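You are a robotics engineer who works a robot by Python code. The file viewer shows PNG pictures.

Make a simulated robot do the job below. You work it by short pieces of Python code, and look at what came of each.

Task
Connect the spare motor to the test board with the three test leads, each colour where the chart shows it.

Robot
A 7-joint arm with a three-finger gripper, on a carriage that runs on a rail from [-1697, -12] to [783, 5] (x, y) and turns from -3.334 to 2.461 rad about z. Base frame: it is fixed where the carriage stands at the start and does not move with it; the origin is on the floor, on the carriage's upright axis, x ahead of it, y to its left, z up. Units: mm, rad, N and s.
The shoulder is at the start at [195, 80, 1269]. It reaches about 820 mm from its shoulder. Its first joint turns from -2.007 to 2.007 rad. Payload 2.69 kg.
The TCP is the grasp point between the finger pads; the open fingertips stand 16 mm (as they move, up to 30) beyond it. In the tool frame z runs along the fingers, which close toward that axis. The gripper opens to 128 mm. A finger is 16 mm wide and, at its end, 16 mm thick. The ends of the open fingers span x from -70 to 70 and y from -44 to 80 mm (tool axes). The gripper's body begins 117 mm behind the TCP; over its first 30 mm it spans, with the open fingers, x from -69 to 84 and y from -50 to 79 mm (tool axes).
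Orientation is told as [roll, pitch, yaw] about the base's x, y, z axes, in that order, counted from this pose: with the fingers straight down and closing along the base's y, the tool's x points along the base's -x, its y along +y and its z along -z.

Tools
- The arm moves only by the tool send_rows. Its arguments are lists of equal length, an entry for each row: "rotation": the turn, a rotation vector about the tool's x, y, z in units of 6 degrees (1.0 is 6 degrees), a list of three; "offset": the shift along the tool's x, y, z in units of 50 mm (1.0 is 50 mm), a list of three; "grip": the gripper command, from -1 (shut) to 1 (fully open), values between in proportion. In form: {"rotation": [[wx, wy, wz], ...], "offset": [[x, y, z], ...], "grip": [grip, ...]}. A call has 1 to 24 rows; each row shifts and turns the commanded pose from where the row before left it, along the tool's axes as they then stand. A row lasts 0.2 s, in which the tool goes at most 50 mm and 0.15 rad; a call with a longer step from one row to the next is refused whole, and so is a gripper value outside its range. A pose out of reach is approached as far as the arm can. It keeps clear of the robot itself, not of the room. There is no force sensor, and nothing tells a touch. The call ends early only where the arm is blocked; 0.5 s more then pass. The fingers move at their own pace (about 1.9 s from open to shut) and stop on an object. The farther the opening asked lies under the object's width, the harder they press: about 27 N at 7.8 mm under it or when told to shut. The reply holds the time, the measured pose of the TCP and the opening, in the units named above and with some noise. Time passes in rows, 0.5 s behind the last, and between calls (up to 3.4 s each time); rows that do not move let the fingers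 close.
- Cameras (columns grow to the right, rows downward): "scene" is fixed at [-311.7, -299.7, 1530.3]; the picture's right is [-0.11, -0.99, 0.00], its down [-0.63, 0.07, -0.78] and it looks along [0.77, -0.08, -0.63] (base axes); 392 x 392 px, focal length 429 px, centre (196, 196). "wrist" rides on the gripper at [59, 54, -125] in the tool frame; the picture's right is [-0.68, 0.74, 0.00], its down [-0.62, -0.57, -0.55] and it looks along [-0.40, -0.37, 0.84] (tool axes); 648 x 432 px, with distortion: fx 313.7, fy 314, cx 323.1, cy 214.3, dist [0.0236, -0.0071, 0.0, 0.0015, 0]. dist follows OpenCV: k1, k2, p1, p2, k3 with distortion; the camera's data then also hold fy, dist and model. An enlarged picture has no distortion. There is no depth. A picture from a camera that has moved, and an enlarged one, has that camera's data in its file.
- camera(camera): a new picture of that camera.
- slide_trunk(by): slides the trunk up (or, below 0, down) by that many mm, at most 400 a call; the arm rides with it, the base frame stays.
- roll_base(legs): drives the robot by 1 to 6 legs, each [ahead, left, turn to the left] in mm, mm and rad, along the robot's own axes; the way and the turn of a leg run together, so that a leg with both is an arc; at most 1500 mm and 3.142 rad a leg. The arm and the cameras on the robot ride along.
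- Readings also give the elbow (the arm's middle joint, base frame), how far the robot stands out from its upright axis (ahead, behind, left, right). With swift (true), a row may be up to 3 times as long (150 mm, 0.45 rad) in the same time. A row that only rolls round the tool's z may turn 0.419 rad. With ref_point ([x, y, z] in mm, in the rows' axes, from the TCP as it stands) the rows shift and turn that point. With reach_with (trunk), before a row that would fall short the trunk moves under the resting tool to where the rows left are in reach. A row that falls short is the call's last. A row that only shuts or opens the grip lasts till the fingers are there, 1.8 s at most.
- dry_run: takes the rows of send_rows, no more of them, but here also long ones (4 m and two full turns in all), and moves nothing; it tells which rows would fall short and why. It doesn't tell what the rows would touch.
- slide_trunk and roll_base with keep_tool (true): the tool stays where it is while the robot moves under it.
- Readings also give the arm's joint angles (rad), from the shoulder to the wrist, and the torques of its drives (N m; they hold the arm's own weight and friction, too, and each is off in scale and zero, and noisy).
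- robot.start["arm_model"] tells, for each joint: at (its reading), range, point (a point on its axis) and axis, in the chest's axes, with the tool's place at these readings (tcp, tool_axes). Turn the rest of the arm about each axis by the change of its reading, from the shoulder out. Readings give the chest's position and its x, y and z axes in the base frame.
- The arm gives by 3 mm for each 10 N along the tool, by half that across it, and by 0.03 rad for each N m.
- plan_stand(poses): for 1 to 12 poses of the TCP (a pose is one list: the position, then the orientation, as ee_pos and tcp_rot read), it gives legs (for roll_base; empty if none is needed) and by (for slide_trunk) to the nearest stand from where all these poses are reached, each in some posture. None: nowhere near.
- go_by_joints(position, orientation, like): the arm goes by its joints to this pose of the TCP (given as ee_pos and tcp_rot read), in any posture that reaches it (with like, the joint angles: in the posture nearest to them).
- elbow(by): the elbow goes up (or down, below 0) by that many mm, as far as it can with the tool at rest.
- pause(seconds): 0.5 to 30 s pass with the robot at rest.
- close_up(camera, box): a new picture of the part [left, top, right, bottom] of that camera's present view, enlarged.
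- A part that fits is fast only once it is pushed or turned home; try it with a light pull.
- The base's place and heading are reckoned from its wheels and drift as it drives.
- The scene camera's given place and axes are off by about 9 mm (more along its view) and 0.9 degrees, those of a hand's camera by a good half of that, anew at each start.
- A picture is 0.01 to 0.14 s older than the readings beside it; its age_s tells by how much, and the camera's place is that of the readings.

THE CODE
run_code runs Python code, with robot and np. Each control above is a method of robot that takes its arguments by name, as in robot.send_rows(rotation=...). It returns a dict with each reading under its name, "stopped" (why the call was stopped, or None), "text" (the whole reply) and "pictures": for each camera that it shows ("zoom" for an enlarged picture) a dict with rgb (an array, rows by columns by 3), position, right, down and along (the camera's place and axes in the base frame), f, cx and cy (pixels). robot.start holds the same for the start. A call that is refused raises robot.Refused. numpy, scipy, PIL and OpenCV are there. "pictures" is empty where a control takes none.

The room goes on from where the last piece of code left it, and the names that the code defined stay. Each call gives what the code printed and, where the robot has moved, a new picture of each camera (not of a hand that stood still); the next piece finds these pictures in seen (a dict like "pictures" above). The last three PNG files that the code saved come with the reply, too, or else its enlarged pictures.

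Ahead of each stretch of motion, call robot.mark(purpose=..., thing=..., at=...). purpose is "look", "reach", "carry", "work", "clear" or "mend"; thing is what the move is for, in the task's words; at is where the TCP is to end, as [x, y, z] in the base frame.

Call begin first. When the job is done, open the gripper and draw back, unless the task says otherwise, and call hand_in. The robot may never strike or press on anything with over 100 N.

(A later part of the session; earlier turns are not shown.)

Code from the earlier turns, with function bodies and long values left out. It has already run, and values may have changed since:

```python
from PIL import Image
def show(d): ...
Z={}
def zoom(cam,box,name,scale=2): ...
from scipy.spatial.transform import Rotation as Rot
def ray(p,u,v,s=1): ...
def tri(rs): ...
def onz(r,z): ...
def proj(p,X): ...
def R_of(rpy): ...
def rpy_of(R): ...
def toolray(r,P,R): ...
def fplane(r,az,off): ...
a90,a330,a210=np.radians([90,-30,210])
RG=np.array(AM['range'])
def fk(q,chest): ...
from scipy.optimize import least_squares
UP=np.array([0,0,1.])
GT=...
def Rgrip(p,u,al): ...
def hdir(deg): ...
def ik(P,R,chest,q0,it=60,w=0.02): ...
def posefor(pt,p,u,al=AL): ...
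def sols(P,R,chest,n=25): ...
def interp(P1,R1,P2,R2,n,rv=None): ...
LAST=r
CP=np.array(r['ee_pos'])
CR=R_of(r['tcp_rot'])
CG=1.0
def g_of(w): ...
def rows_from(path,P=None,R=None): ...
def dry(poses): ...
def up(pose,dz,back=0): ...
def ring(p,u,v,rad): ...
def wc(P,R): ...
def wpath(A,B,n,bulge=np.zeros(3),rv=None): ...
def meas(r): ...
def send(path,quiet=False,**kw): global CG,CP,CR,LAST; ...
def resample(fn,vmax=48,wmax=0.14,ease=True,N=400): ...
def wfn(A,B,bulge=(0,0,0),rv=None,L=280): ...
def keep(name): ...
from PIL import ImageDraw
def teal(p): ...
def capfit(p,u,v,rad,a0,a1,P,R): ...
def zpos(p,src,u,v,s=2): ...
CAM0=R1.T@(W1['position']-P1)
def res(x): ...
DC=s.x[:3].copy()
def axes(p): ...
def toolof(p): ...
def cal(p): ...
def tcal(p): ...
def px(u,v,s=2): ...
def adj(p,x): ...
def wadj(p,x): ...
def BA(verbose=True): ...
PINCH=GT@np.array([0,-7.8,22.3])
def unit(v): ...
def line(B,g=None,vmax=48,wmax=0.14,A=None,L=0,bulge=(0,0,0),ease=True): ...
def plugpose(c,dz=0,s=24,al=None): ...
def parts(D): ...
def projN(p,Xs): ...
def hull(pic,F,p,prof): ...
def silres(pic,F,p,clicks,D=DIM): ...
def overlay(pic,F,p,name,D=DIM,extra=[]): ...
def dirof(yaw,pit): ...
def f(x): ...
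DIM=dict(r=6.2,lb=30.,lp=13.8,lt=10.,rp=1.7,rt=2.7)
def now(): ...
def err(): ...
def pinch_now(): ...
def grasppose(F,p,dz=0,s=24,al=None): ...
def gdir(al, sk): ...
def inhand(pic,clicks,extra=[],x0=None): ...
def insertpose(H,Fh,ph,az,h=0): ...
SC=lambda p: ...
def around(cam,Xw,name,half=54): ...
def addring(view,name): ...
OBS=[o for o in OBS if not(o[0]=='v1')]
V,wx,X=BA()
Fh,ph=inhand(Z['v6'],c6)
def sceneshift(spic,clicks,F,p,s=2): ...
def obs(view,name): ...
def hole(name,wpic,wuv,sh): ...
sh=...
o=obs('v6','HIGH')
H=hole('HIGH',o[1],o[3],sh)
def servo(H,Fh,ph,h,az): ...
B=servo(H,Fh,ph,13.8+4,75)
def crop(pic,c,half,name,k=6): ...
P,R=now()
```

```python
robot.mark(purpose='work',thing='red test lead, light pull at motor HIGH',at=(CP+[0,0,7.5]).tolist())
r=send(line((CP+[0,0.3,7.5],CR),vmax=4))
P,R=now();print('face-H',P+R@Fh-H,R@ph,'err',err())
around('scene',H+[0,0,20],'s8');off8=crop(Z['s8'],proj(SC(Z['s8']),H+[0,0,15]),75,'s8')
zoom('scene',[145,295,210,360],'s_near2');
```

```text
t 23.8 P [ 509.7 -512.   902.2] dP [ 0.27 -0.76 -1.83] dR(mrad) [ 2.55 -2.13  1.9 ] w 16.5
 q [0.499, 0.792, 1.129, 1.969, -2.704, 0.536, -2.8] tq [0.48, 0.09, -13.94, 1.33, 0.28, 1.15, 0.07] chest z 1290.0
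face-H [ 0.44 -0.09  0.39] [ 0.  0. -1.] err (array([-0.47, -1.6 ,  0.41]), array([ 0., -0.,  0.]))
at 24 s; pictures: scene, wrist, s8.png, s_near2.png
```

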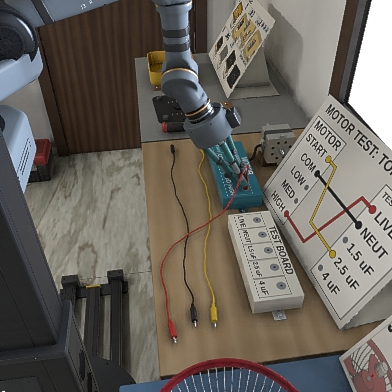

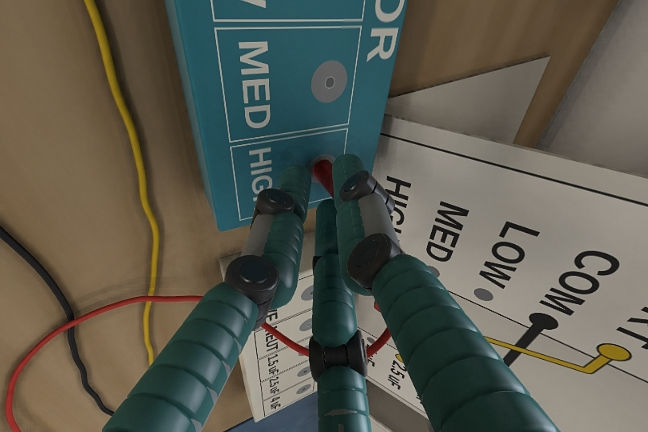

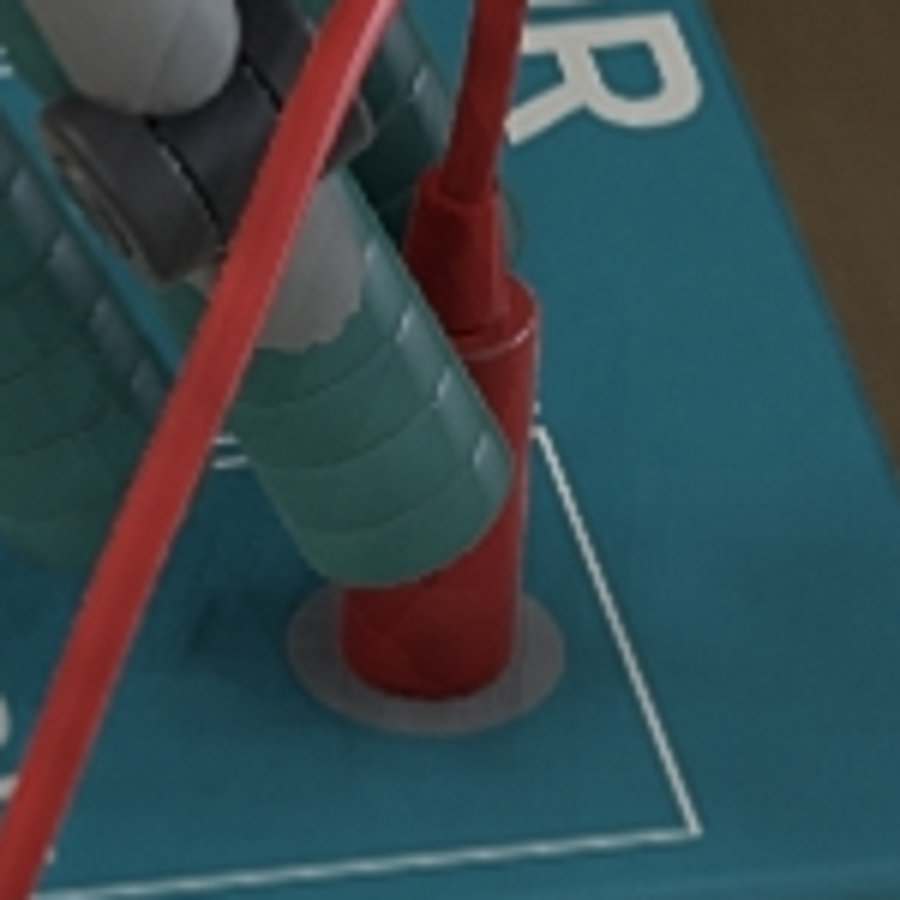

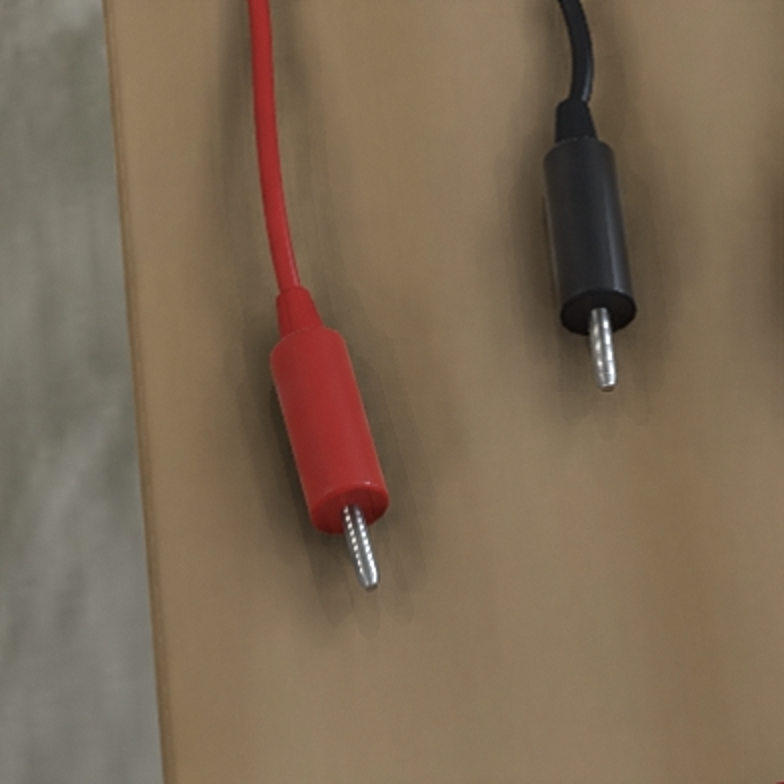

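```python
def fitlying(pic,clicks,F0,yaw0,z=None):
    def f(x):
        F=np.r_[x[0],x[1],x[3] if z is None else z];return np.r_[silres(pic,F,dirof(x[2],0),clicks,DIM),0 if z is None else x[3]-z]
    s=least_squares(f,[F0[0],F0[1],yaw0,F0[2]],x_scale='jac');print('F',s.x[[0,1,3]],'yaw',np.degrees(s.x[2]),'res',np.abs(s.fun).max())
    return s.x[[0,1,3]],dirof(s.x[2],0)
FrN,prN=fitlying(SC(Z['s_near2']),dict(body=[(270,362),(289,440),(311,518),(345,336),(366,412),(389,495),(335,535),(388,510)],pin=[(371,590),(358,578),(380,578)],boot=[(277,294),(309,291)]),[130,-312,828.5],np.pi,828.5)
Pn,Rn=CP-[0,0,2],CR
ret=(Pn-45*CR[:,2]+[0,0,10],CR)
pre=up(grasppose(FrN,prN),45,15)
ins=insertpose(X['LIVE'],Fh,ph,100,14+20)
print(np.degrees(Rot.from_matrix(pre[1]@CR.T).as_rotvec()))
p1=resample(wfn(ret,pre,(0,0,50),L=140),150,0.4,False)
p2=resample(wfn(up(grasppose(FrN,prN),40),ins,(0,0,40),L=100),150,0.4,False)
print(np.array([p+R@PINCH for p,R in p1]));print(np.array([wc(p,R) for p,R in p1]))
dry([ret]+p1+[grasppose(FrN,prN),up(grasppose(FrN,prN),40)]+p2+[up(ins,-40)]);print(len(p1),len(p2))
```

```text
F [ 131.78 -316.01  828.5 ] yaw 188.1408897700539 res 0.21288988053150987
[77.51 68.93 85.4 ]
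[[ 461.12 -459.06  935.15]
 [ 404.42 -413.39  932.27]
 [ 343.24 -373.8   927.24]
 [ 281.16 -342.89  918.93]
 [ 221.87 -321.94  905.01]
 [ 168.65 -310.73  882.34]]
[[ 524.1  -360.87 1214.15]
 [ 504.89 -358.45 1212.15]
 [ 489.02 -349.97 1191.11]
 [ 473.24 -333.32 1152.3 ]
 [ 454.25 -307.65 1098.  ]
 [ 429.25 -273.45 1031.15]]
would fall short: row 2, 3, 4, 5, 6, 7, 8, 9, 10, 11, 12, 13, 14, 15, 16 (row 2: joint 7 at its end (1 is at the shoulder); short by 21.0 mm and 0.14 rad; another posture of the arm reaches the last pose; with reach_with the robot looks for a place from which the rows are in reach)
6 6
at 24 s; pictures: scene, wrist
```

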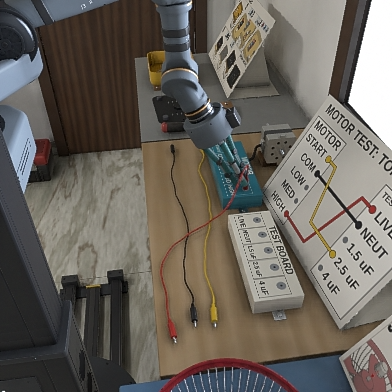

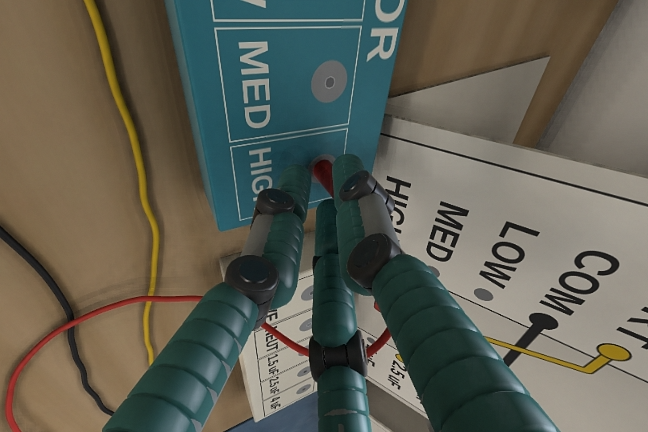

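```python
def qnow(): return np.array(LAST['joint angles']),np.array(LAST['chest position'])
def jplan(q0,chest,B,seed,wts=(1,1,1,1,0.5,0.5,0.3)):
    wts=np.array(wts)
    def f(q):
        p,R,_,_=fk(q,chest);return np.r_[(p-B[0]),300*Rot.from_matrix(R@B[1].T).as_rotvec(),2*wts*(q-np.r_[q0[:4],seed[4:]])]
    s=least_squares(f,np.clip(seed,RG[:,0]+0.06,RG[:,1]-0.06),bounds=(RG[:,0]+0.05,RG[:,1]-0.05));return s.x,np.abs(s.fun[:6]).max()
def jshow(q0,q1,chest,n=8):
    for t in np.linspace(0,1,n+1):
        p,R,pts,_=fk(q0+(q1-q0)*t,chest);print(round(t,2),'tips',p+R@[0,0,25],'cam',p+R@CAM0,'wrist',pts[5],'elbow',pts[3])
q,chest=qnow();print(fk(q,chest)[0]-now()[0])
ret=(Pn-60*CR[:,2]+[0,0,15],CR)
qr,e=jplan(q,chest,ret,q);print(qr,e)
pre=up(grasppose(FrN,prN),55,15)
qp,e=jplan(qr,chest,pre,np.r_[qr[:4],-2.05,1.2,0]);print(qp,e)
jshow(qr,qp,chest)
qi,e=jplan(qp,chest,ins,np.r_[qp[:4],-1,-0.5,0.9]);print(qi,e)
jshow(qp,qi,chest)
dry([ret]);
```

```text
[ 2.19  1.29 -0.4 ]
[ 0.44  0.83  0.89  2.16 -2.59  0.49 -2.87] 0.00487082646577619
[ 0.6   1.07  1.57  2.16 -2.49  1.54  0.67] 0.008820795812214538
0.0 tips [ 513.74 -494.99  947.71] cam [ 611.65 -424.78 1066.18] wrist [ 551.28 -353.28 1215.17] elbow [ 534.17 -298.9  1443.87]
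0.12 tips [ 463.76 -494.72  928.63] cam [ 568.12 -464.63 1058.07] wrist [ 533.33 -353.15 1189.68] elbow [ 523.96 -317.04 1422.4 ]
0.25 tips [ 412.89 -486.98  912.44] cam [ 505.01 -486.23 1054.08] wrist [ 515.43 -349.97 1164.91] elbow [ 511.96 -332.99 1399.96]
0.38 tips [ 362.54 -471.91  899.64] cam [ 433.4  -481.6  1052.72] wrist [ 497.95 -343.79 1141.04] elbow [ 498.43 -346.52 1376.72]
0.5 tips [ 314.09 -449.97  890.69] cam [ 366.26 -449.87 1051.4 ] wrist [ 481.28 -334.73 1118.27] elbow [ 483.69 -357.45 1352.85]
0.62 tips [ 268.83 -421.91  885.91] cam [ 314.2  -397.02 1046.76] wrist [ 465.76 -322.94 1096.74] elbow [ 468.06 -365.64 1328.52]
0.75 tips [ 227.91 -388.69  885.5 ] cam [ 282.44 -333.56 1035.63] wrist [ 451.72 -308.62 1076.61] elbow [ 451.9  -370.99 1303.91]
0.88 tips [ 192.28 -351.49  889.55] cam [ 269.85 -271.02 1016.27] wrist [ 439.47 -292.04 1058.04] elbow [ 435.56 -373.46 1279.2 ]
1.0 tips [ 162.67 -311.6   897.97] cam [ 270.24 -218.76  989.41] wrist [ 429.26 -273.47 1041.16] elbow [ 419.4  -373.05 1254.56]
[ 0.62  1.24  1.    2.11 -0.35 -0.55  0.69] 0.006039151827962996
0.0 tips [ 162.67 -311.6   897.97] cam [ 270.24 -218.76  989.41] wrist [ 429.26 -273.47 1041.16] elbow [ 419.4  -373.05 1254.56]
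0.12 tips [ 166.35 -259.31  891.69] cam [ 283.87 -199.25  997.2 ] wrist [ 422.19 -291.62 1054.57] elbow [ 411.98 -374.41 1275.01]
0.25 tips [ 193.98 -216.4   879.76] cam [ 309.05 -186.07  999.71] wrist [ 414.39 -308.59 1069.35] elbow [ 404.71 -374.15 1295.53]
0.38 tips [ 241.64 -195.69  862.95] cam [ 343.11 -185.31  997.66] wrist [ 405.96 -324.24 1085.44] elbow [ 397.69 -372.29 1316.02]
0.5 tips [ 299.53 -206.95  845.4 ] cam [ 380.91 -201.59  993.38] wrist [ 397.   -338.48 1102.75] elbow [ 391.05 -368.84 1336.39]
0.62 tips [ 354.25 -253.61  834.17] cam [ 415.8  -236.69  990.61] wrist [ 387.62 -351.2  1121.2 ] elbow [ 384.87 -363.84 1356.52]
0.75 tips [ 392.22 -330.98  837.65] cam [ 440.94 -288.71  993.82] wrist [ 377.95 -362.31 1140.7 ] elbow [ 379.26 -357.35 1376.31]
0.88 tips [ 403.32 -426.76  863.22] cam [ 450.92 -352.15 1007.15] wrist [ 368.1  -371.76 1161.15] elbow [ 374.32 -349.43 1395.67]
1.0 tips [ 383.64 -523.7   914.91] cam [ 442.99 -418.88 1033.4 ] wrist [ 358.2  -379.47 1182.45] elbow [ 370.13 -340.14 1414.5 ]
every row is in reach
at 24 s; pictures: scene, wrist
```

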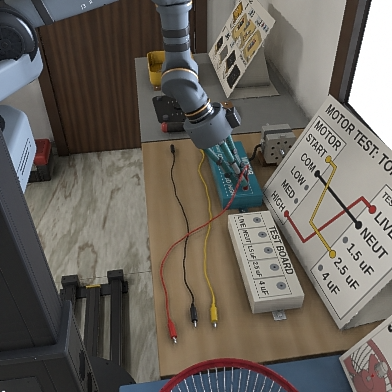

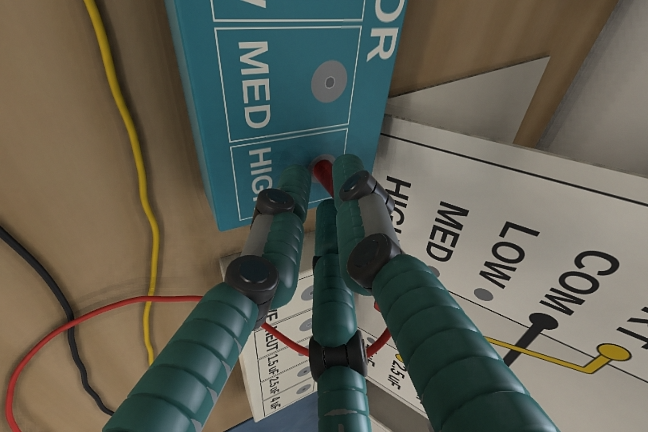

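```python
def bez(pts,t):
    pts=[np.array(p,float) for p in pts]
    while len(pts)>1: pts=[a+(b-a)*t for a,b in zip(pts,pts[1:])]
    return pts[0]
def swing(A,B,via,turns=0,zvia=None,rollf=lambda t:t):
    """fingertips along a Bezier curve, tool axis along an arc, roll spread over the way"""
    za,zb=A[1][:,2],B[1][:,2];N=60
    zs=[unit(bez([za]+([unit(v) for v in zvia] if zvia is not None else [])+[zb],t)) for t in np.linspace(0,1,N+1)]
    def step(R,z):
        c=np.cross(R[:,2],z);n=np.linalg.norm(c)
        return R if n<1e-9 else Rot.from_rotvec(c/n*np.arctan2(n,R[:,2]@z)).as_matrix()@R
    Rs=[A[1]]
    for z in zs[1:]: Rs.append(step(Rs[-1],z))
    roll=Rot.from_matrix(Rs[-1].T@B[1]).as_rotvec()[2]+2*np.pi*turns
    T=np.array([0,0,22.3]);pts=[A[0]+A[1]@T]+list(via)+[B[0]+B[1]@T]
    def fn(t):
        i=min(int(t*N),N-1);fr=t*N-i
        R=step(Rs[i],unit(zs[i]*(1-fr)+zs[i+1]*fr))@Rot.from_rotvec([0,0,roll*rollf(t)]).as_matrix()
        return bez(pts,t)-R@T,R
    fn.roll=roll
    return fn
ret=(Pn-40*CR[:,2]+[0,0,4],CR)
pre=up(grasppose(FrN,prN),50,15)
fn=swing(ret,pre,[[540,-400,1010],[330,-300,1000]],turns=1);print(fn.roll)
if fn.roll>2*np.pi: fn=swing(ret,pre,[[540,-400,1010],[330,-300,1000]],turns=0);print(fn.roll)
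p1=resample(fn,150,0.45,False);print(np.array([np.r_[p+R@[0,0,25],wc(p,R)] for p,R in p1]))
G=grasppose(FrN,prN)
for az in (100,130):
    ins=insertpose(X['LIVE'],Fh,ph,az,14+20)
    p2=resample(wfn(up(G,40),ins,(0,0,40),L=100),150,0.3,False)
    print(len(p1),len(p2));dry([ret]+p1+[G,up(G,40)]+p2+[up(ins,-40)])
```

```text
4.04554269472198
[[ 512.67 -473.35  942.9   575.7  -336.73 1208.21]
 [ 501.37 -443.36  960.63  591.22 -313.3  1221.48]
 [ 479.21 -414.92  972.46  596.58 -293.   1226.21]
 [ 447.96 -388.66  978.46  592.74 -276.39 1222.3 ]
 [ 409.31 -365.18  978.68  580.54 -263.93 1209.88]
 [ 364.93 -345.09  973.14  560.8  -255.92 1189.26]
 [ 316.44 -329.02  961.83  534.47 -252.61 1160.96]
 [ 265.45 -317.62  944.74  502.73 -254.23 1125.59]
 [ 213.63 -311.57  921.8   467.06 -261.05 1083.8 ]
 [ 162.66 -311.59  892.96  429.25 -273.45 1036.15]]
10 7
every row is in reach
10 7
every row is in reach
at 24 s; pictures: scene, wrist
```

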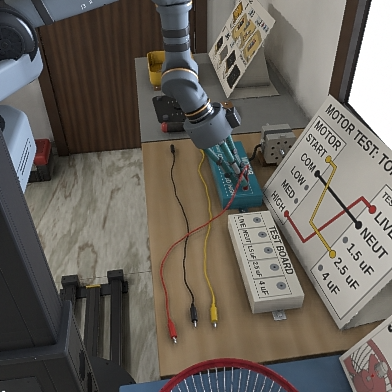

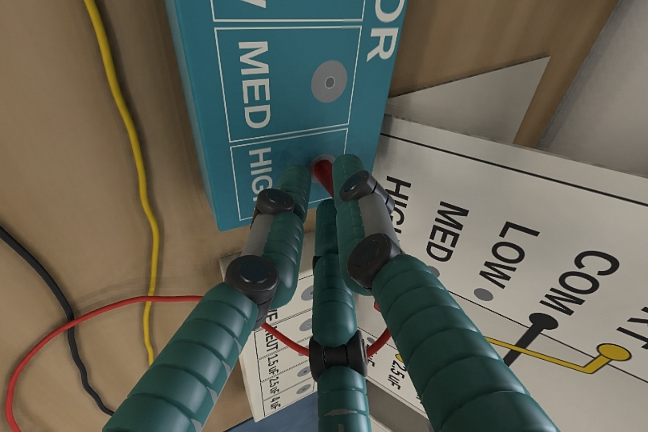

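```python
robot.mark(purpose='clear',thing='red test lead, motor HIGH',at=ret[0].tolist())
r=send([(CP,CR,g_of(24)),(CP-12*CR[:,2],CR,g_of(24)),(ret[0],ret[1],g_of(24))],quiet=True)
robot.mark(purpose='reach',thing='red test lead, free plug',at=G[0].tolist())
path=resample(fn,48,0.147);print(len(path))
r=send([(p,R,g_of(28)) for p,R in path])
print('err',err(),'pinch',pinch_now())
around('wrist',FrN-10*prN,'v9',54);around('scene',H+[0,0,30],'s9');
```

```text
30
t 32.0 P [ 184.9 -308.9  906.1] dP [ 0.38 -0.44  1.4 ] dR(mrad) [-2.22  5.48 -3.62] w 28.1
 q [-0.173, 1.881, 1.511, 1.712, -2.255, 1.309, 0.246] tq [-0.76, -0.19, -12.69, 2.1, 0.14, 1.5, -0.01] chest z 1290.1
err (array([2.03, 0.73, 1.61]), array([-0.,  0., -0.])) pinch [ 170.59 -309.99  889.03]
at 32 s; pictures: scene, wrist, v9.png, s9.png
```

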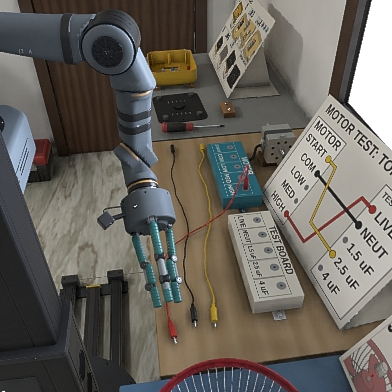

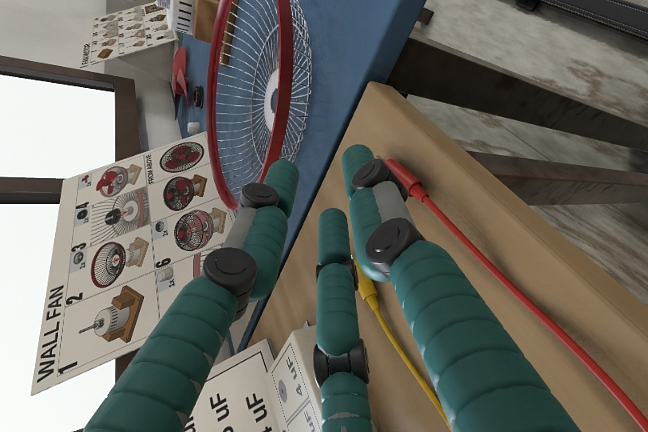

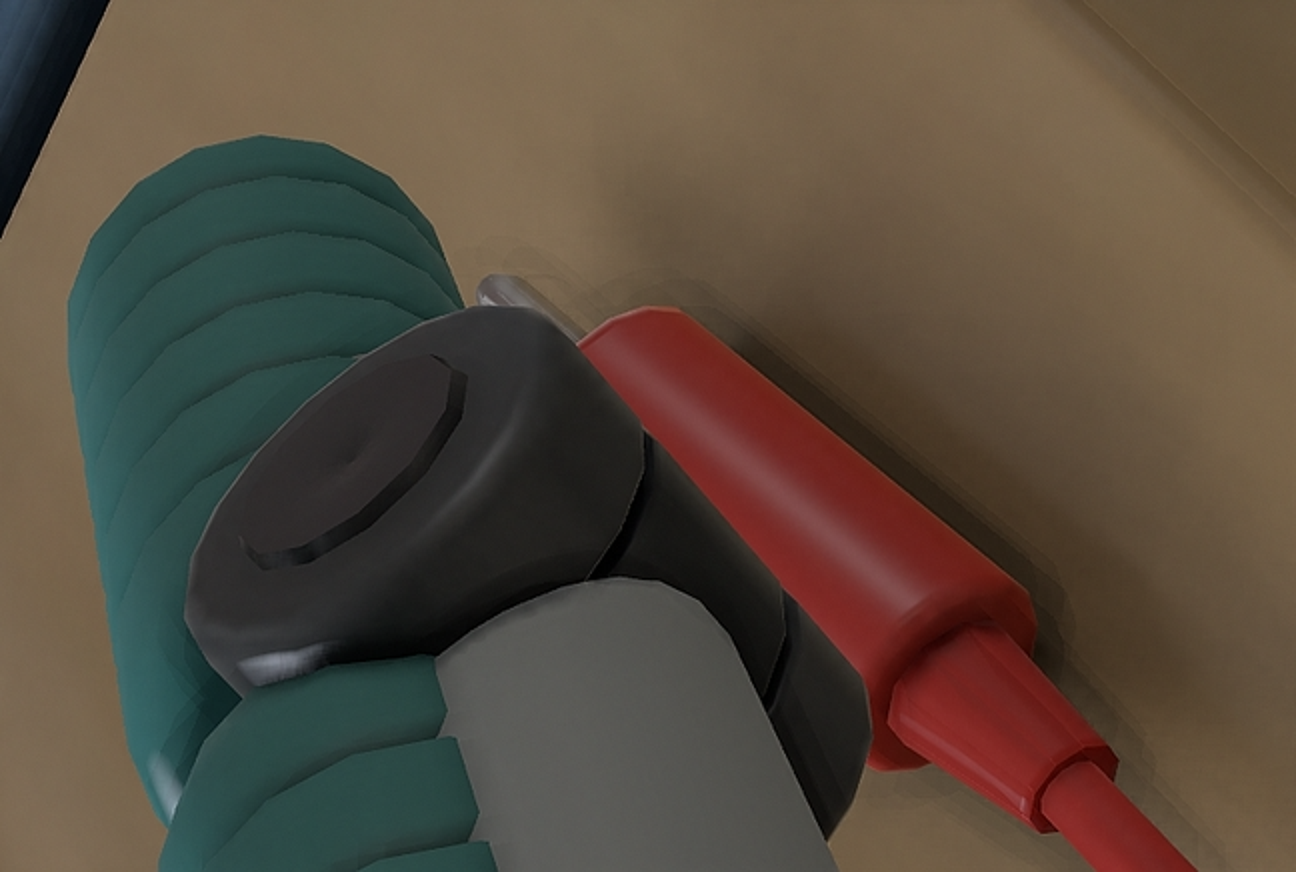

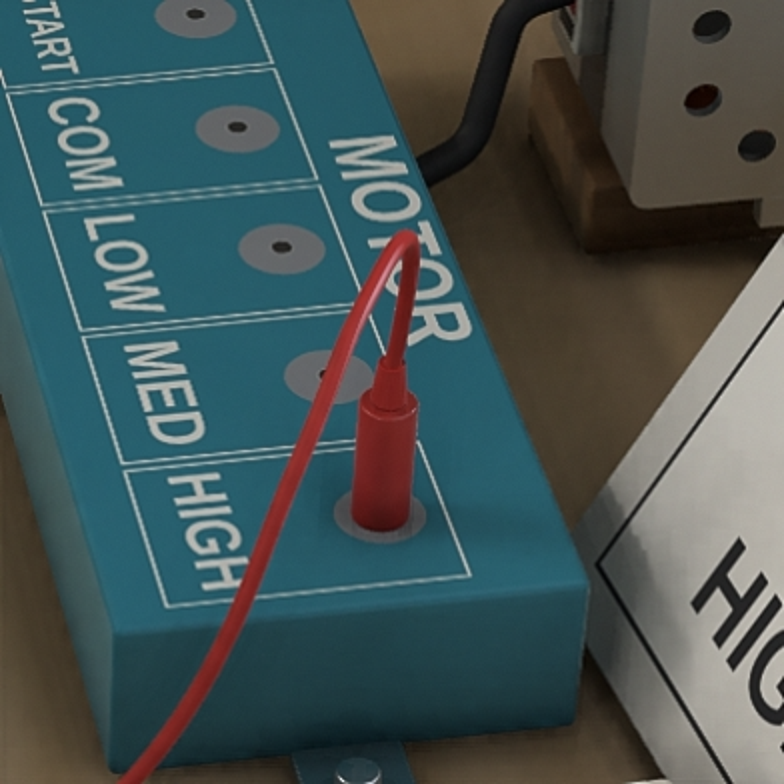

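```python
c9=dict(body=[(681,309),(645,307),(610,320),(583,343),(850,448),(1028,592),(1037,627),(1031,654),(873,766),(893,771),(925,767)],pin=[(477,291),(484,277),(512,276),(560,314)],boot=[(1110,746),(1117,768),(1041,833),(985,803),(1060,692)])
F9,p9=fitlying(cal(Z['v9']),c9,FrN,np.radians(188))
fitlying(cal(Z['v9']),c9,FrN,np.radians(188),828.5)
overlay(cal(Z['v9']),F9,p9,'ov',DIM)
def tips(w,P,R): return [P+R@np.array([(w/2+8)*np.cos(a),(w/2+8)*np.sin(a),22.3]) for a in (a90,a210,a330)]
def drawtips(pic,w,P,R,name,F=None,p=None,k=3):
    im=Image.fromarray(pic['rgb']);im=im.resize((im.width*k,im.height*k),Image.BICUBIC);d=ImageDraw.Draw(im)
    for T in tips(w,P,R):
        u=(proj(pic,T)+0.5)*k;rr=8*pic['f']/((T-pic['position'])@pic['along'])*k
        d.ellipse([u[0]-rr,u[1]-rr,u[0]+rr,u[1]+rr],outline=(255,255,0))
    if F is not None:
        for part,prof in parts(DIM).items():
            U,E=hull(pic,F,p,prof);U=(U+0.5)*k;d.line([tuple(q) for q in U]+[tuple(U[0])],fill=(0,255,255))
    im.save(name+'.png')
around('scene',FrN+[20,0,35],'s10');drawtips(SC(Z['s10']),28,*now(),'s10',F9,p9)
```

```text
F [ 136.92 -314.95  827.82] yaw 187.93453953702783 res 0.2342606197980874
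F [ 137.42 -314.61  828.5 ] yaw 188.01855140453188 res 0.2273598701782228
at 32 s; pictures: ov.png, s10.png
```

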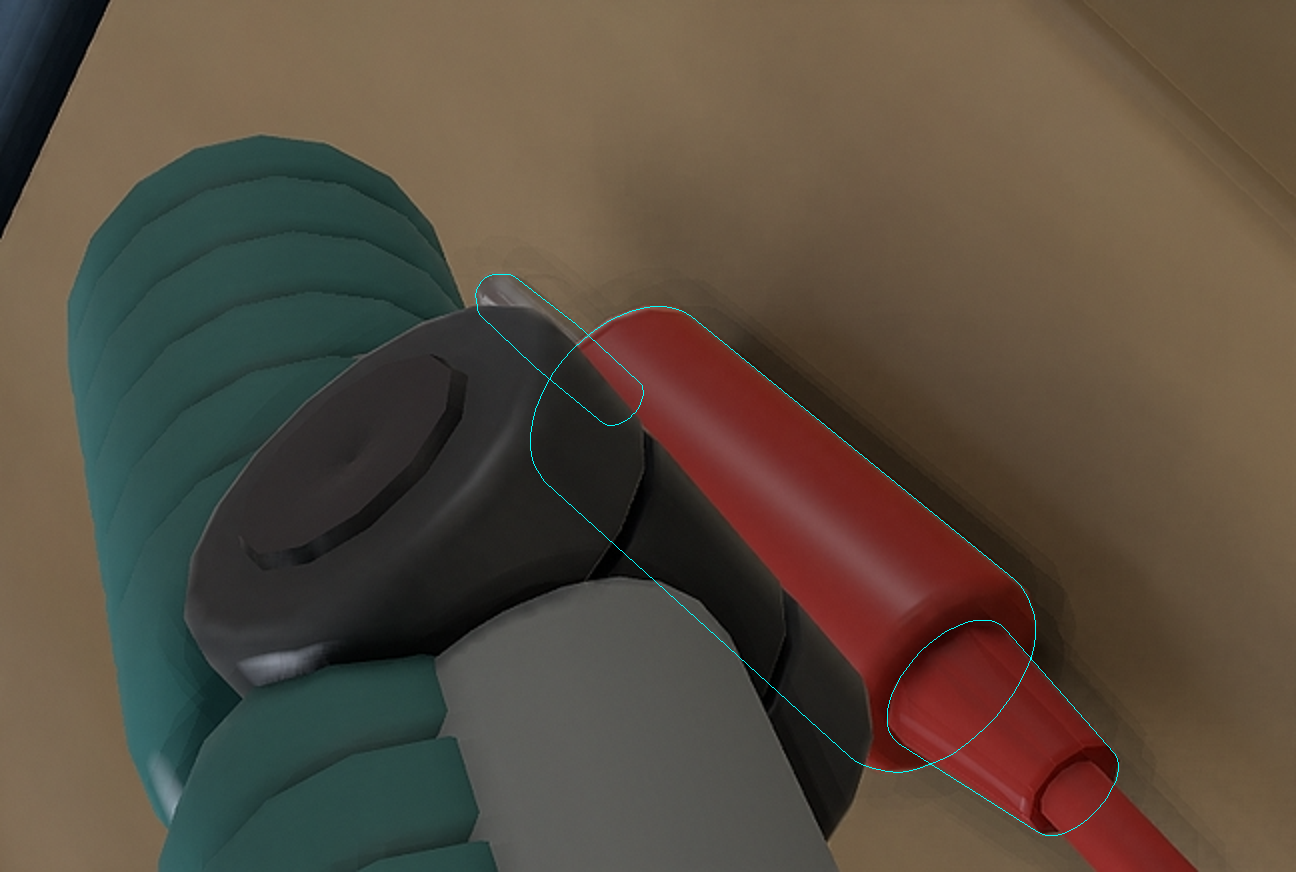

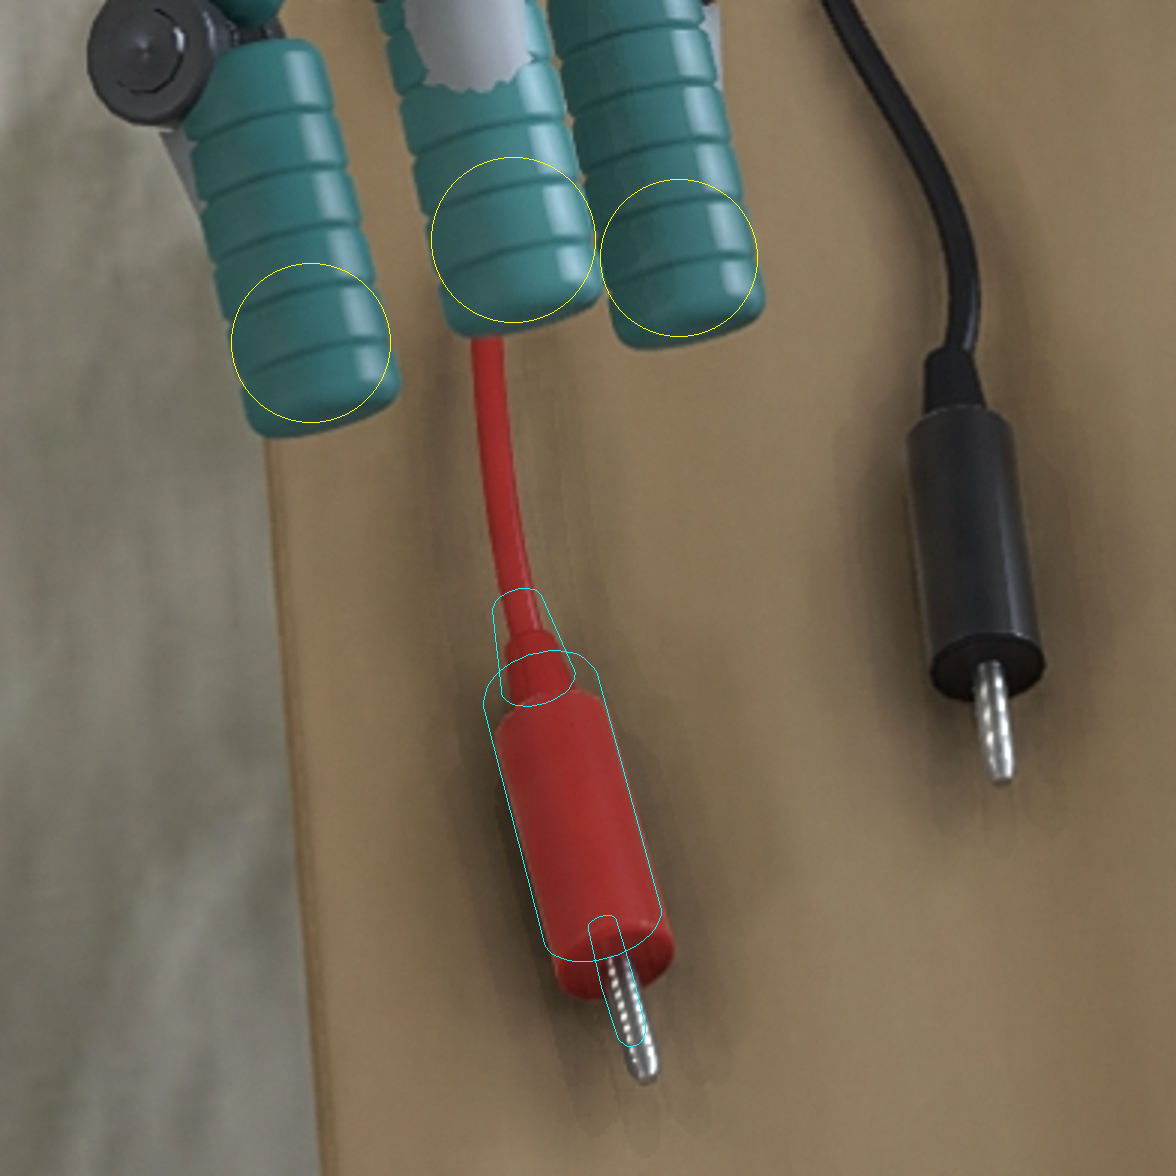

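```python
for n,sv in [('rN2t',13.2),('rN2b',-40)]:
    OBS.append(('v9',Z['v9'],n,proj(cal(Z['v9']),F9+sv*p9)));OBS.append(('scene',Z['s_near2'],n,proj(SC(Z['s_near2']),FrN+sv*prN)))
DC=DC+[0,0,4.0];PINCH=GT@np.array([0,-7.8,26.3]);Fh=Fh+[0,0,4.0]
def tips(w,P,R): return [P+R@np.array([(w/2+8)*np.cos(a),(w/2+8)*np.sin(a),26.3]) for a in (a90,a210,a330)]
V,wx,X=BA()
F9,p9=fitlying(cal(Z['v9']),c9,FrN,np.radians(188))
def cmd_for(B):
    P,R=now();e=(P+R@PINCH)-(CP+CR@PINCH);return B[0]-e,B[1]
B=cmd_for(grasppose(F9,p9,5.0))
r=send(line(B,g=g_of(26),vmax=25))
print('err',err(),'pinch',pinch_now(),'want',F9-24*p9+[0,0,6.8])
zoom('wrist',[270,135,378,207],'v10');overlay(cal(Z['v10']),F9,p9,'v10',DIM)
around('scene',F9+[20,0,15],'s10');drawtips(SC(Z['s10']),26,*now(),'s10',F9,p9)
```

```text
cost 19.370144501116762 zs,zp,pitch 862.0223914169891 827.6009321838088 47.796869090876484 [0.87 0.83 0.13] w [ 0.74 -0.22 -0.06] [ 4.28  0.8  -0.71]
scene [-3.8  -6.05  3.91] [ 13.19   7.75 -23.89]
v0 [ 0.26 -0.26  0.74] [-0.88 -0.58 -0.28]
v1 [-0.09 -0.09 -0.1 ] [-0.27  0.43 -0.04]
v2 [ 0.08 -0.02  0.05] [-0.01 -0.12 -0.02]
v3 [ 0.02  0.01 -0.  ] [0.01 0.01 0.02]
v6 [ 0.04  0.16 -0.04] [ 0.33 -0.05 -0.03]
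v9 [-0.05 -0.04  0.06] [-0.14  0.17 -0.  ]
1.5 [ 290.3  -533.4   862.02]
2.5 [ 242.51 -533.74  862.02]
4 [ 194.71 -534.09  862.02]
COM [ 646.78 -530.83  862.02]
HIGH [ 503.42 -531.87  862.02]
LIVE [ 385.9  -532.7   862.02]
LOW [ 598.99 -531.14  862.02]
MED [ 551.21 -531.54  862.02]
NEUT [ 338.1  -533.07  862.02]
START [ 694.58 -530.44  862.02]
kFb [ 739.73 -370.74  827.6 ]
kFt [ 792.66 -371.81  827.6 ]
kNb [ 202.53 -360.15  827.6 ]
kNt [ 149.19 -358.54  827.6 ]
rFb [ 720.6  -304.56  827.6 ]
rFt [ 773.02 -302.46  827.6 ]
rN2b [ 172.73 -310.2   827.6 ]
rN2t [ 119.99 -317.74  827.6 ]
rNb [ 183.43 -327.65  827.6 ]
rNt [ 130.04 -329.55  827.6 ]
yFb [ 732.34 -457.01  827.6 ]
yFt [ 782.54 -461.78  827.6 ]
yNb [ 196.4  -400.31  827.6 ]
yNt [ 143.43 -394.08  827.6 ]
F [ 133.42 -315.44  825.96] yaw 187.9345395316997 res 0.23426061769610004
t 33.1 P [ 174.2 -311.3  852.1] dP [-0.43 -1.12  1.82] dR(mrad) [-1.77 10.59 -2.18] w 25.8
 q [-0.086, 1.836, 1.707, 1.511, -2.293, 1.316, 0.237] tq [-0.6, -0.2, -12.55, 2.02, 0.05, 1.43, 0.04] chest z 1290.1
err (array([ 0.84, -1.51,  2.72]), array([-0.  ,  0.01, -0.  ])) pinch [ 155.88 -314.42  833.99] want [ 157.19 -312.13  832.76]
at 33 s; pictures: scene, wrist, v10.png, s10.png
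```

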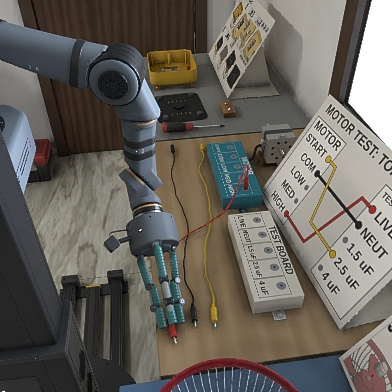

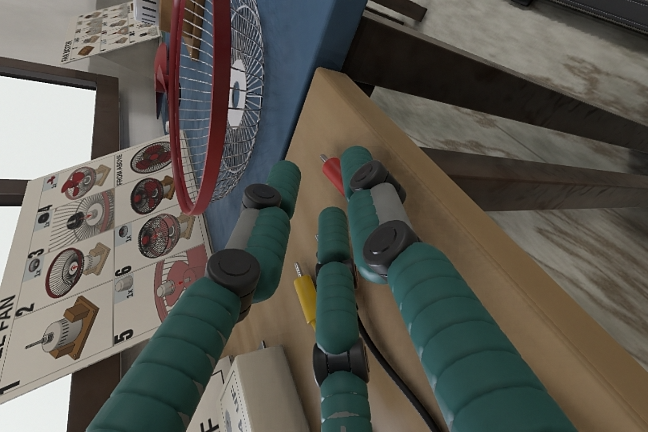

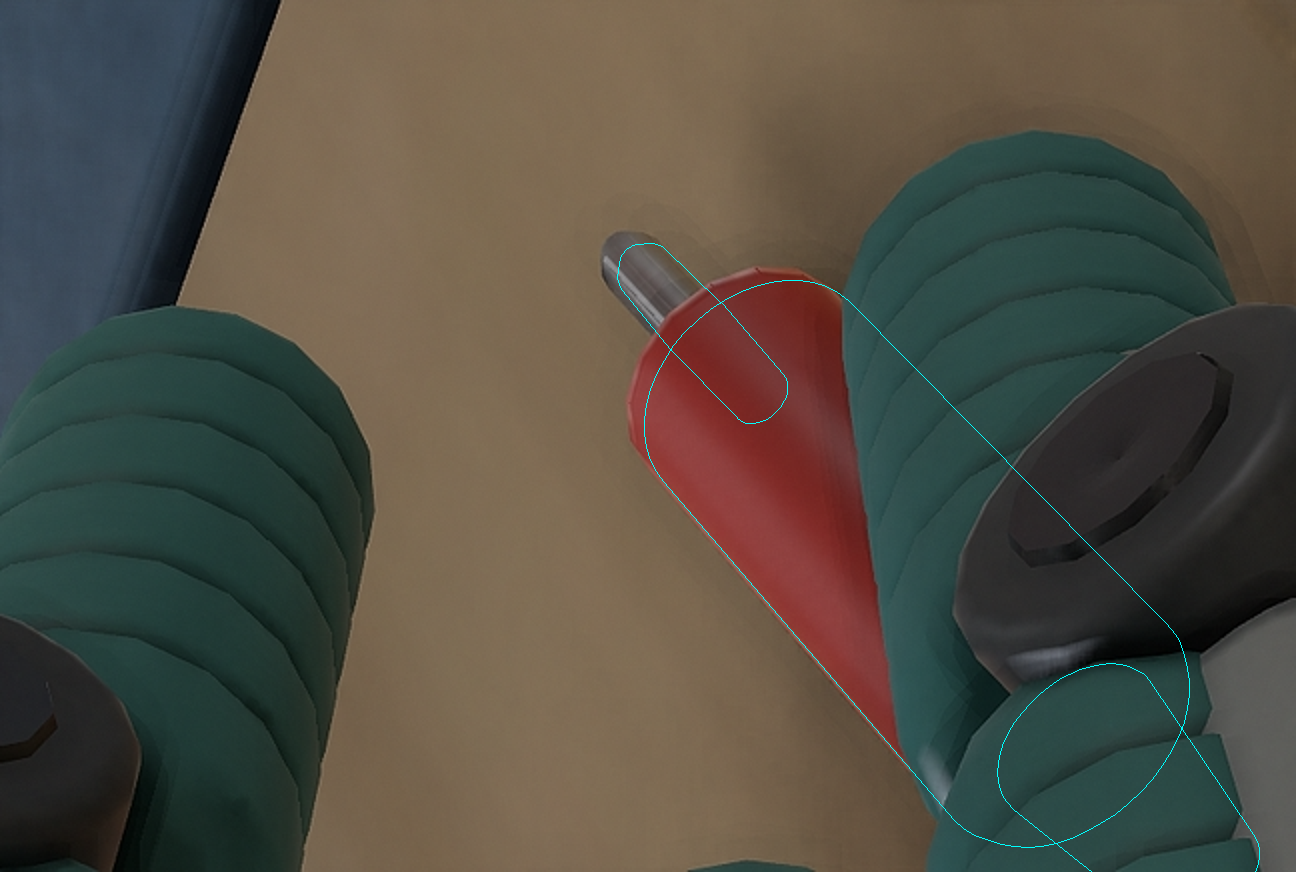

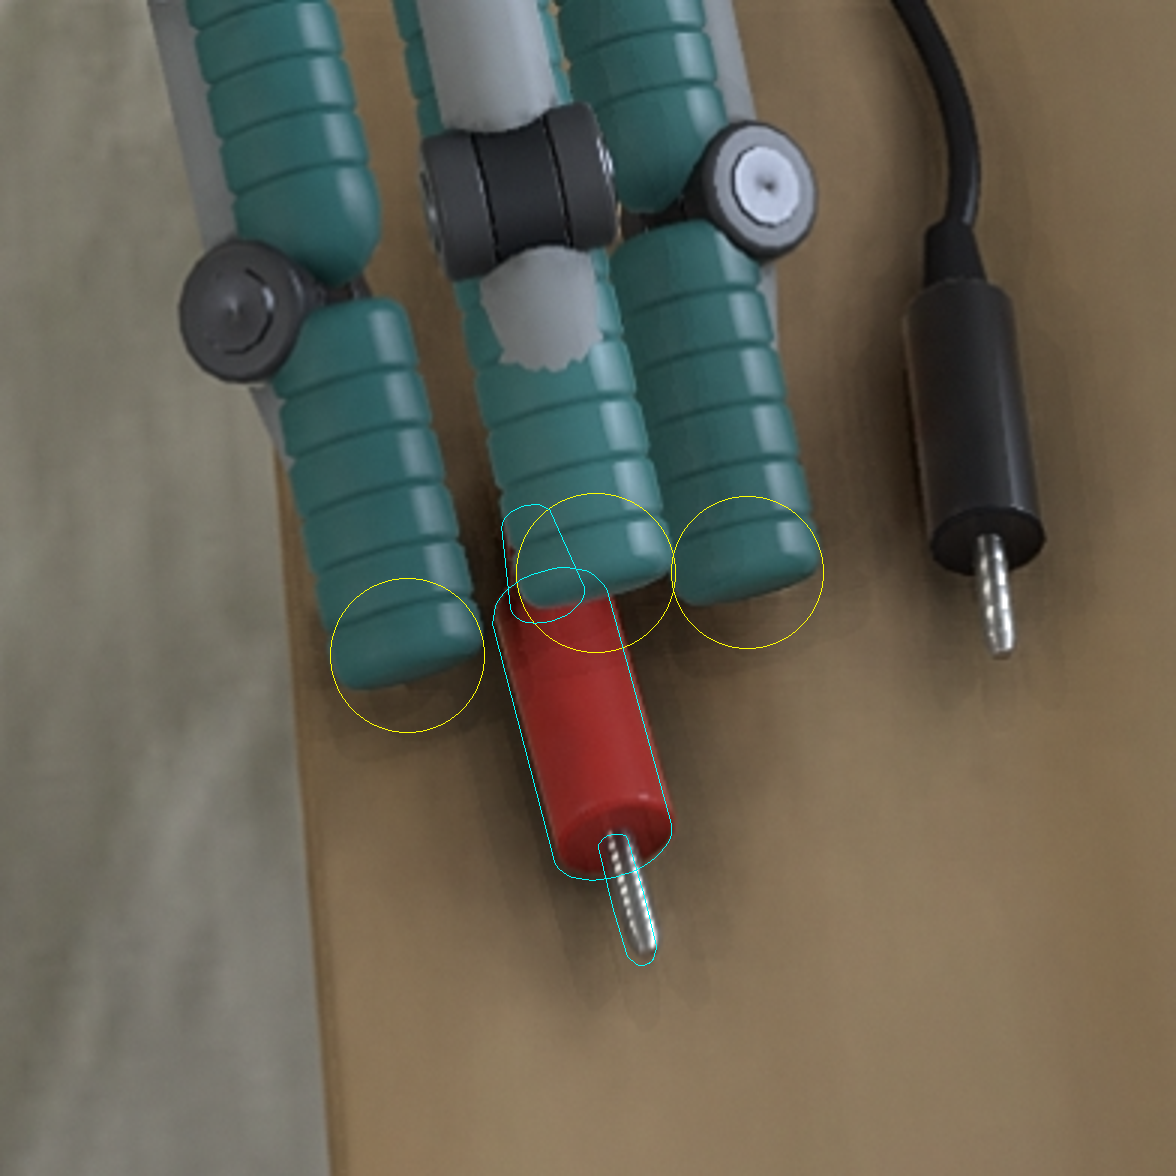

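```python
c10=dict(body=[(757,267),(800,270),(708,286),(667,322),(639,362),(627,409),(634,448),(760,594),(895,745),(838,293)],pin=[(601,264),(606,243),(622,232),(652,234),(604,279),(650,328),(692,277)])
Fa,pa=fitlying(cal(Z['v10']),c10,F9,np.radians(188))
def rel(F,p):
    d=F-24*p-pinch_now();side=np.cross(UP,p);print('plug rear point - pinch: along %.2f side %.2f up %.2f'%(d@p,d@side,d[2]));return d
rel(Fa,pa)
Fb,pb=fitlying(cal(Z['v10']),c10,F9,np.radians(188),826.3);rel(Fb,pb);
```

```text
F [ 132.64 -315.2   826.61] yaw 188.49293095828972 res 0.19892671196497613
plug rear point - pinch: along -0.90 side -2.66 up -7.39
F [ 132.22 -315.47  826.3 ] yaw 188.4509126430183 res 0.19904511858817592
plug rear point - pinch: along -0.45 side -2.43 up -7.69
at 33 s; pictures: none, as the robot has not moved
```

```python
def close_on(F,p,s=24,press=1.0):
    d=np.array(F)-s*p+UP*(2.4-press)-pinch_now();Pc=CP.copy();h=np.r_[d[:2],0]
    r=send([(Pc+h+UP*(d[2]+3.2),CR,CG),(Pc+h+UP*(d[2]+1.0),CR,g_of(20)),(Pc+d,CR,g_of(20)),(Pc+d,CR,g_of(20)),(Pc+d,CR,-1)])
    print('pinch-axis',pinch_now()-(np.array(F)-s*p));return r['gripper_width']
w=close_on((Fa+Fb)/2,pa)
ins=insertpose(X['LIVE'],Fh,ph,100,14+20)
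if 15<w<18:
    robot.mark(purpose='carry',thing='red test lead, plug to test board LIVE',at=(ins[0]-[0,0,34]).tolist())
    r=send(line((CP+[8,-5,50],CR),vmax=22))
zoom('wrist',[270,135,378,207],'v11');overlay(tcal(Z['v11']),Fh,ph,'v11',DIM)
```

```text
t 34.6 P [ 174.9 -307.3  846.8] dP [-0.02  0.25  2.66] dR(mrad) [-7.51  3.63 -1.98] w 16.4
 q [-0.091, 1.843, 1.719, 1.508, -2.304, 1.316, 0.251] tq [-0.44, -0.35, -10.28, 2.34, -0.1, 0.12, 0.02] chest z 1290.1
pinch-axis [0.86 1.75 2.04]
t 35.9 P [ 181.4 -311.7  894.7] dP [-1.52  0.85  0.56] dR(mrad) [ 1.81  0.36 -2.67] w 16.4
 q [-0.143, 1.864, 1.55, 1.663, -2.257, 1.302, 0.234] tq [-0.06, -0.66, -12.58, 1.71, 0.22, 1.61, -0.04] chest z 1290.0
at 36 s; pictures: scene, wrist, v11.png
```

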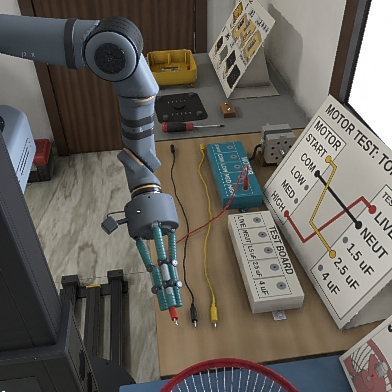

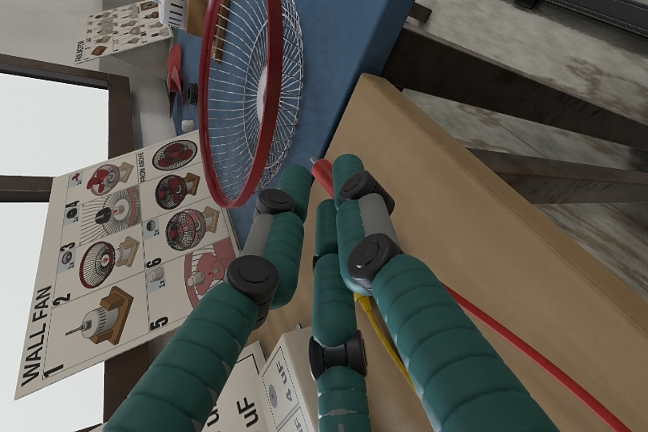

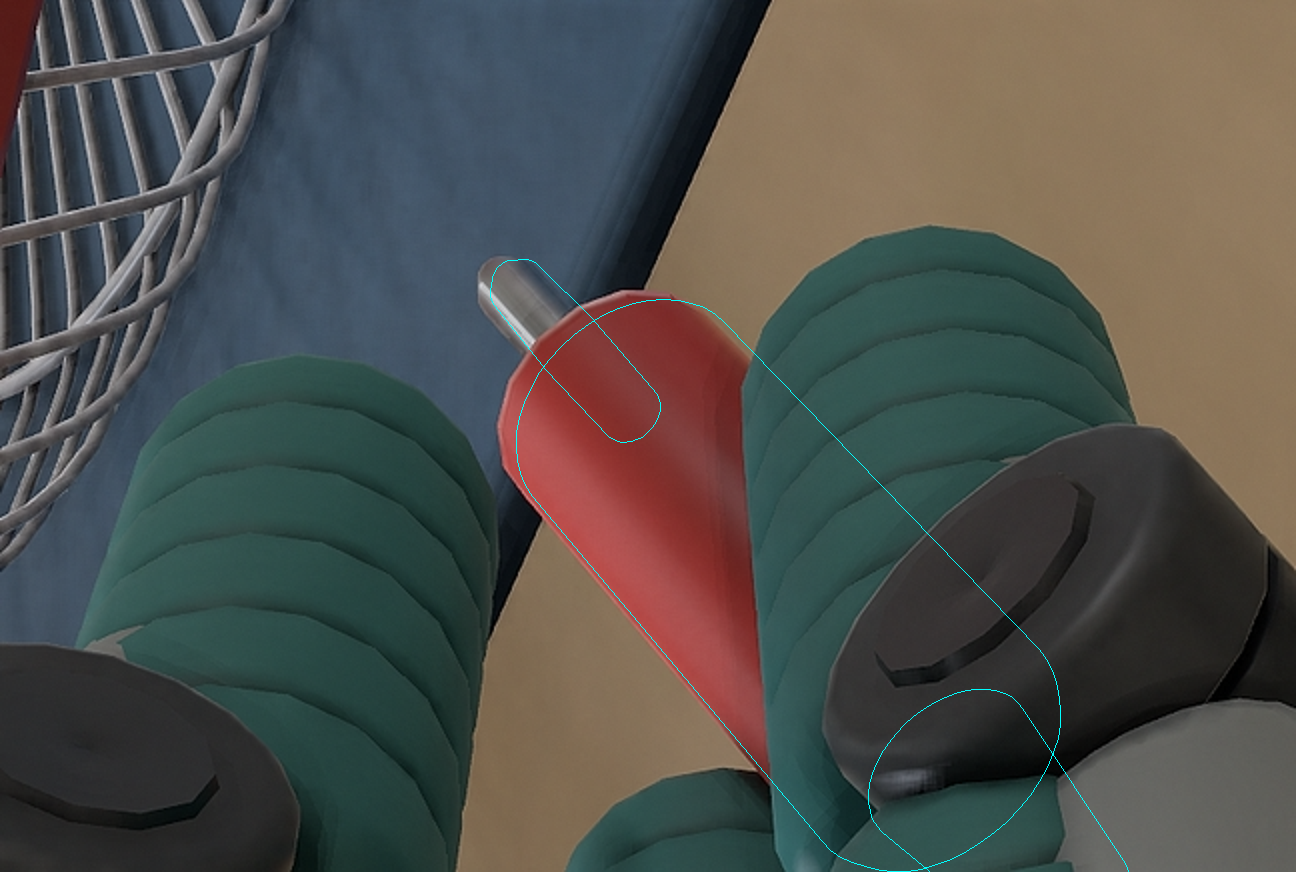

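```python
c11=dict(body=[(626,290),(665,294),(578,308),(535,343),(508,386),(498,430),(505,468),(630,622),(765,779),(745,357)],pin=[(477,285),(481,268),(497,256),(520,259),(479,299),(520,345),(565,302)])
Fh,ph=inhand(Z['v11'],c11)
ins=insertpose(X['LIVE'],Fh,ph,110,14+16)
path=line(ins,L=100,bulge=(0,0,45))
print(len(path),np.array([p+R@(Fh+14*ph) for p,R,g in path])[::2])
d=dry([(p,R) for p,R,g in path]+[up(ins,-36)])
if 'every row' in d['text']:
    r=send(path);print('err',err())
    around('wrist',X['LIVE']+[0,0,12],'v12',54);around('scene',X['LIVE']+[0,0,20],'s12');off=crop(Z['s12'],proj(SC(Z['s12']),X['LIVE']+[0,0,28]),90,'s12',5)
```

```text
a,u,s [ 0.14 -2.44 25.49] lean,skew [27.71  1.05] sd [0.19 0.25 0.39] [0.22 0.18] max res 2.2224180018917057
16 [[ 130.38 -323.99  874.57]
 [ 157.57 -336.76  880.58]
 [ 190.23 -354.84  882.74]
 [ 226.93 -378.54  882.59]
 [ 265.95 -407.75  881.41]
 [ 305.38 -442.01  880.07]
 [ 343.32 -480.47  879.02]
 [ 377.96 -521.99  878.23]]
every row is in reach
t 39.5 P [ 377.6 -511.9  939.2] dP [-1.42  0.34  2.04] dR(mrad) [ 5.08 -1.85 -3.61] w 16.4
 q [0.618, 1.311, 1.0, 2.032, -0.759, -0.469, 0.871] tq [0.24, -0.43, -12.77, 1.18, 0.02, -0.64, 0.07] chest z 1290.1
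err (array([-0.95,  0.3 ,  2.68]), array([ 0., -0., -0.]))
at 40 s; pictures: scene, wrist, v12.png, s12.png
```

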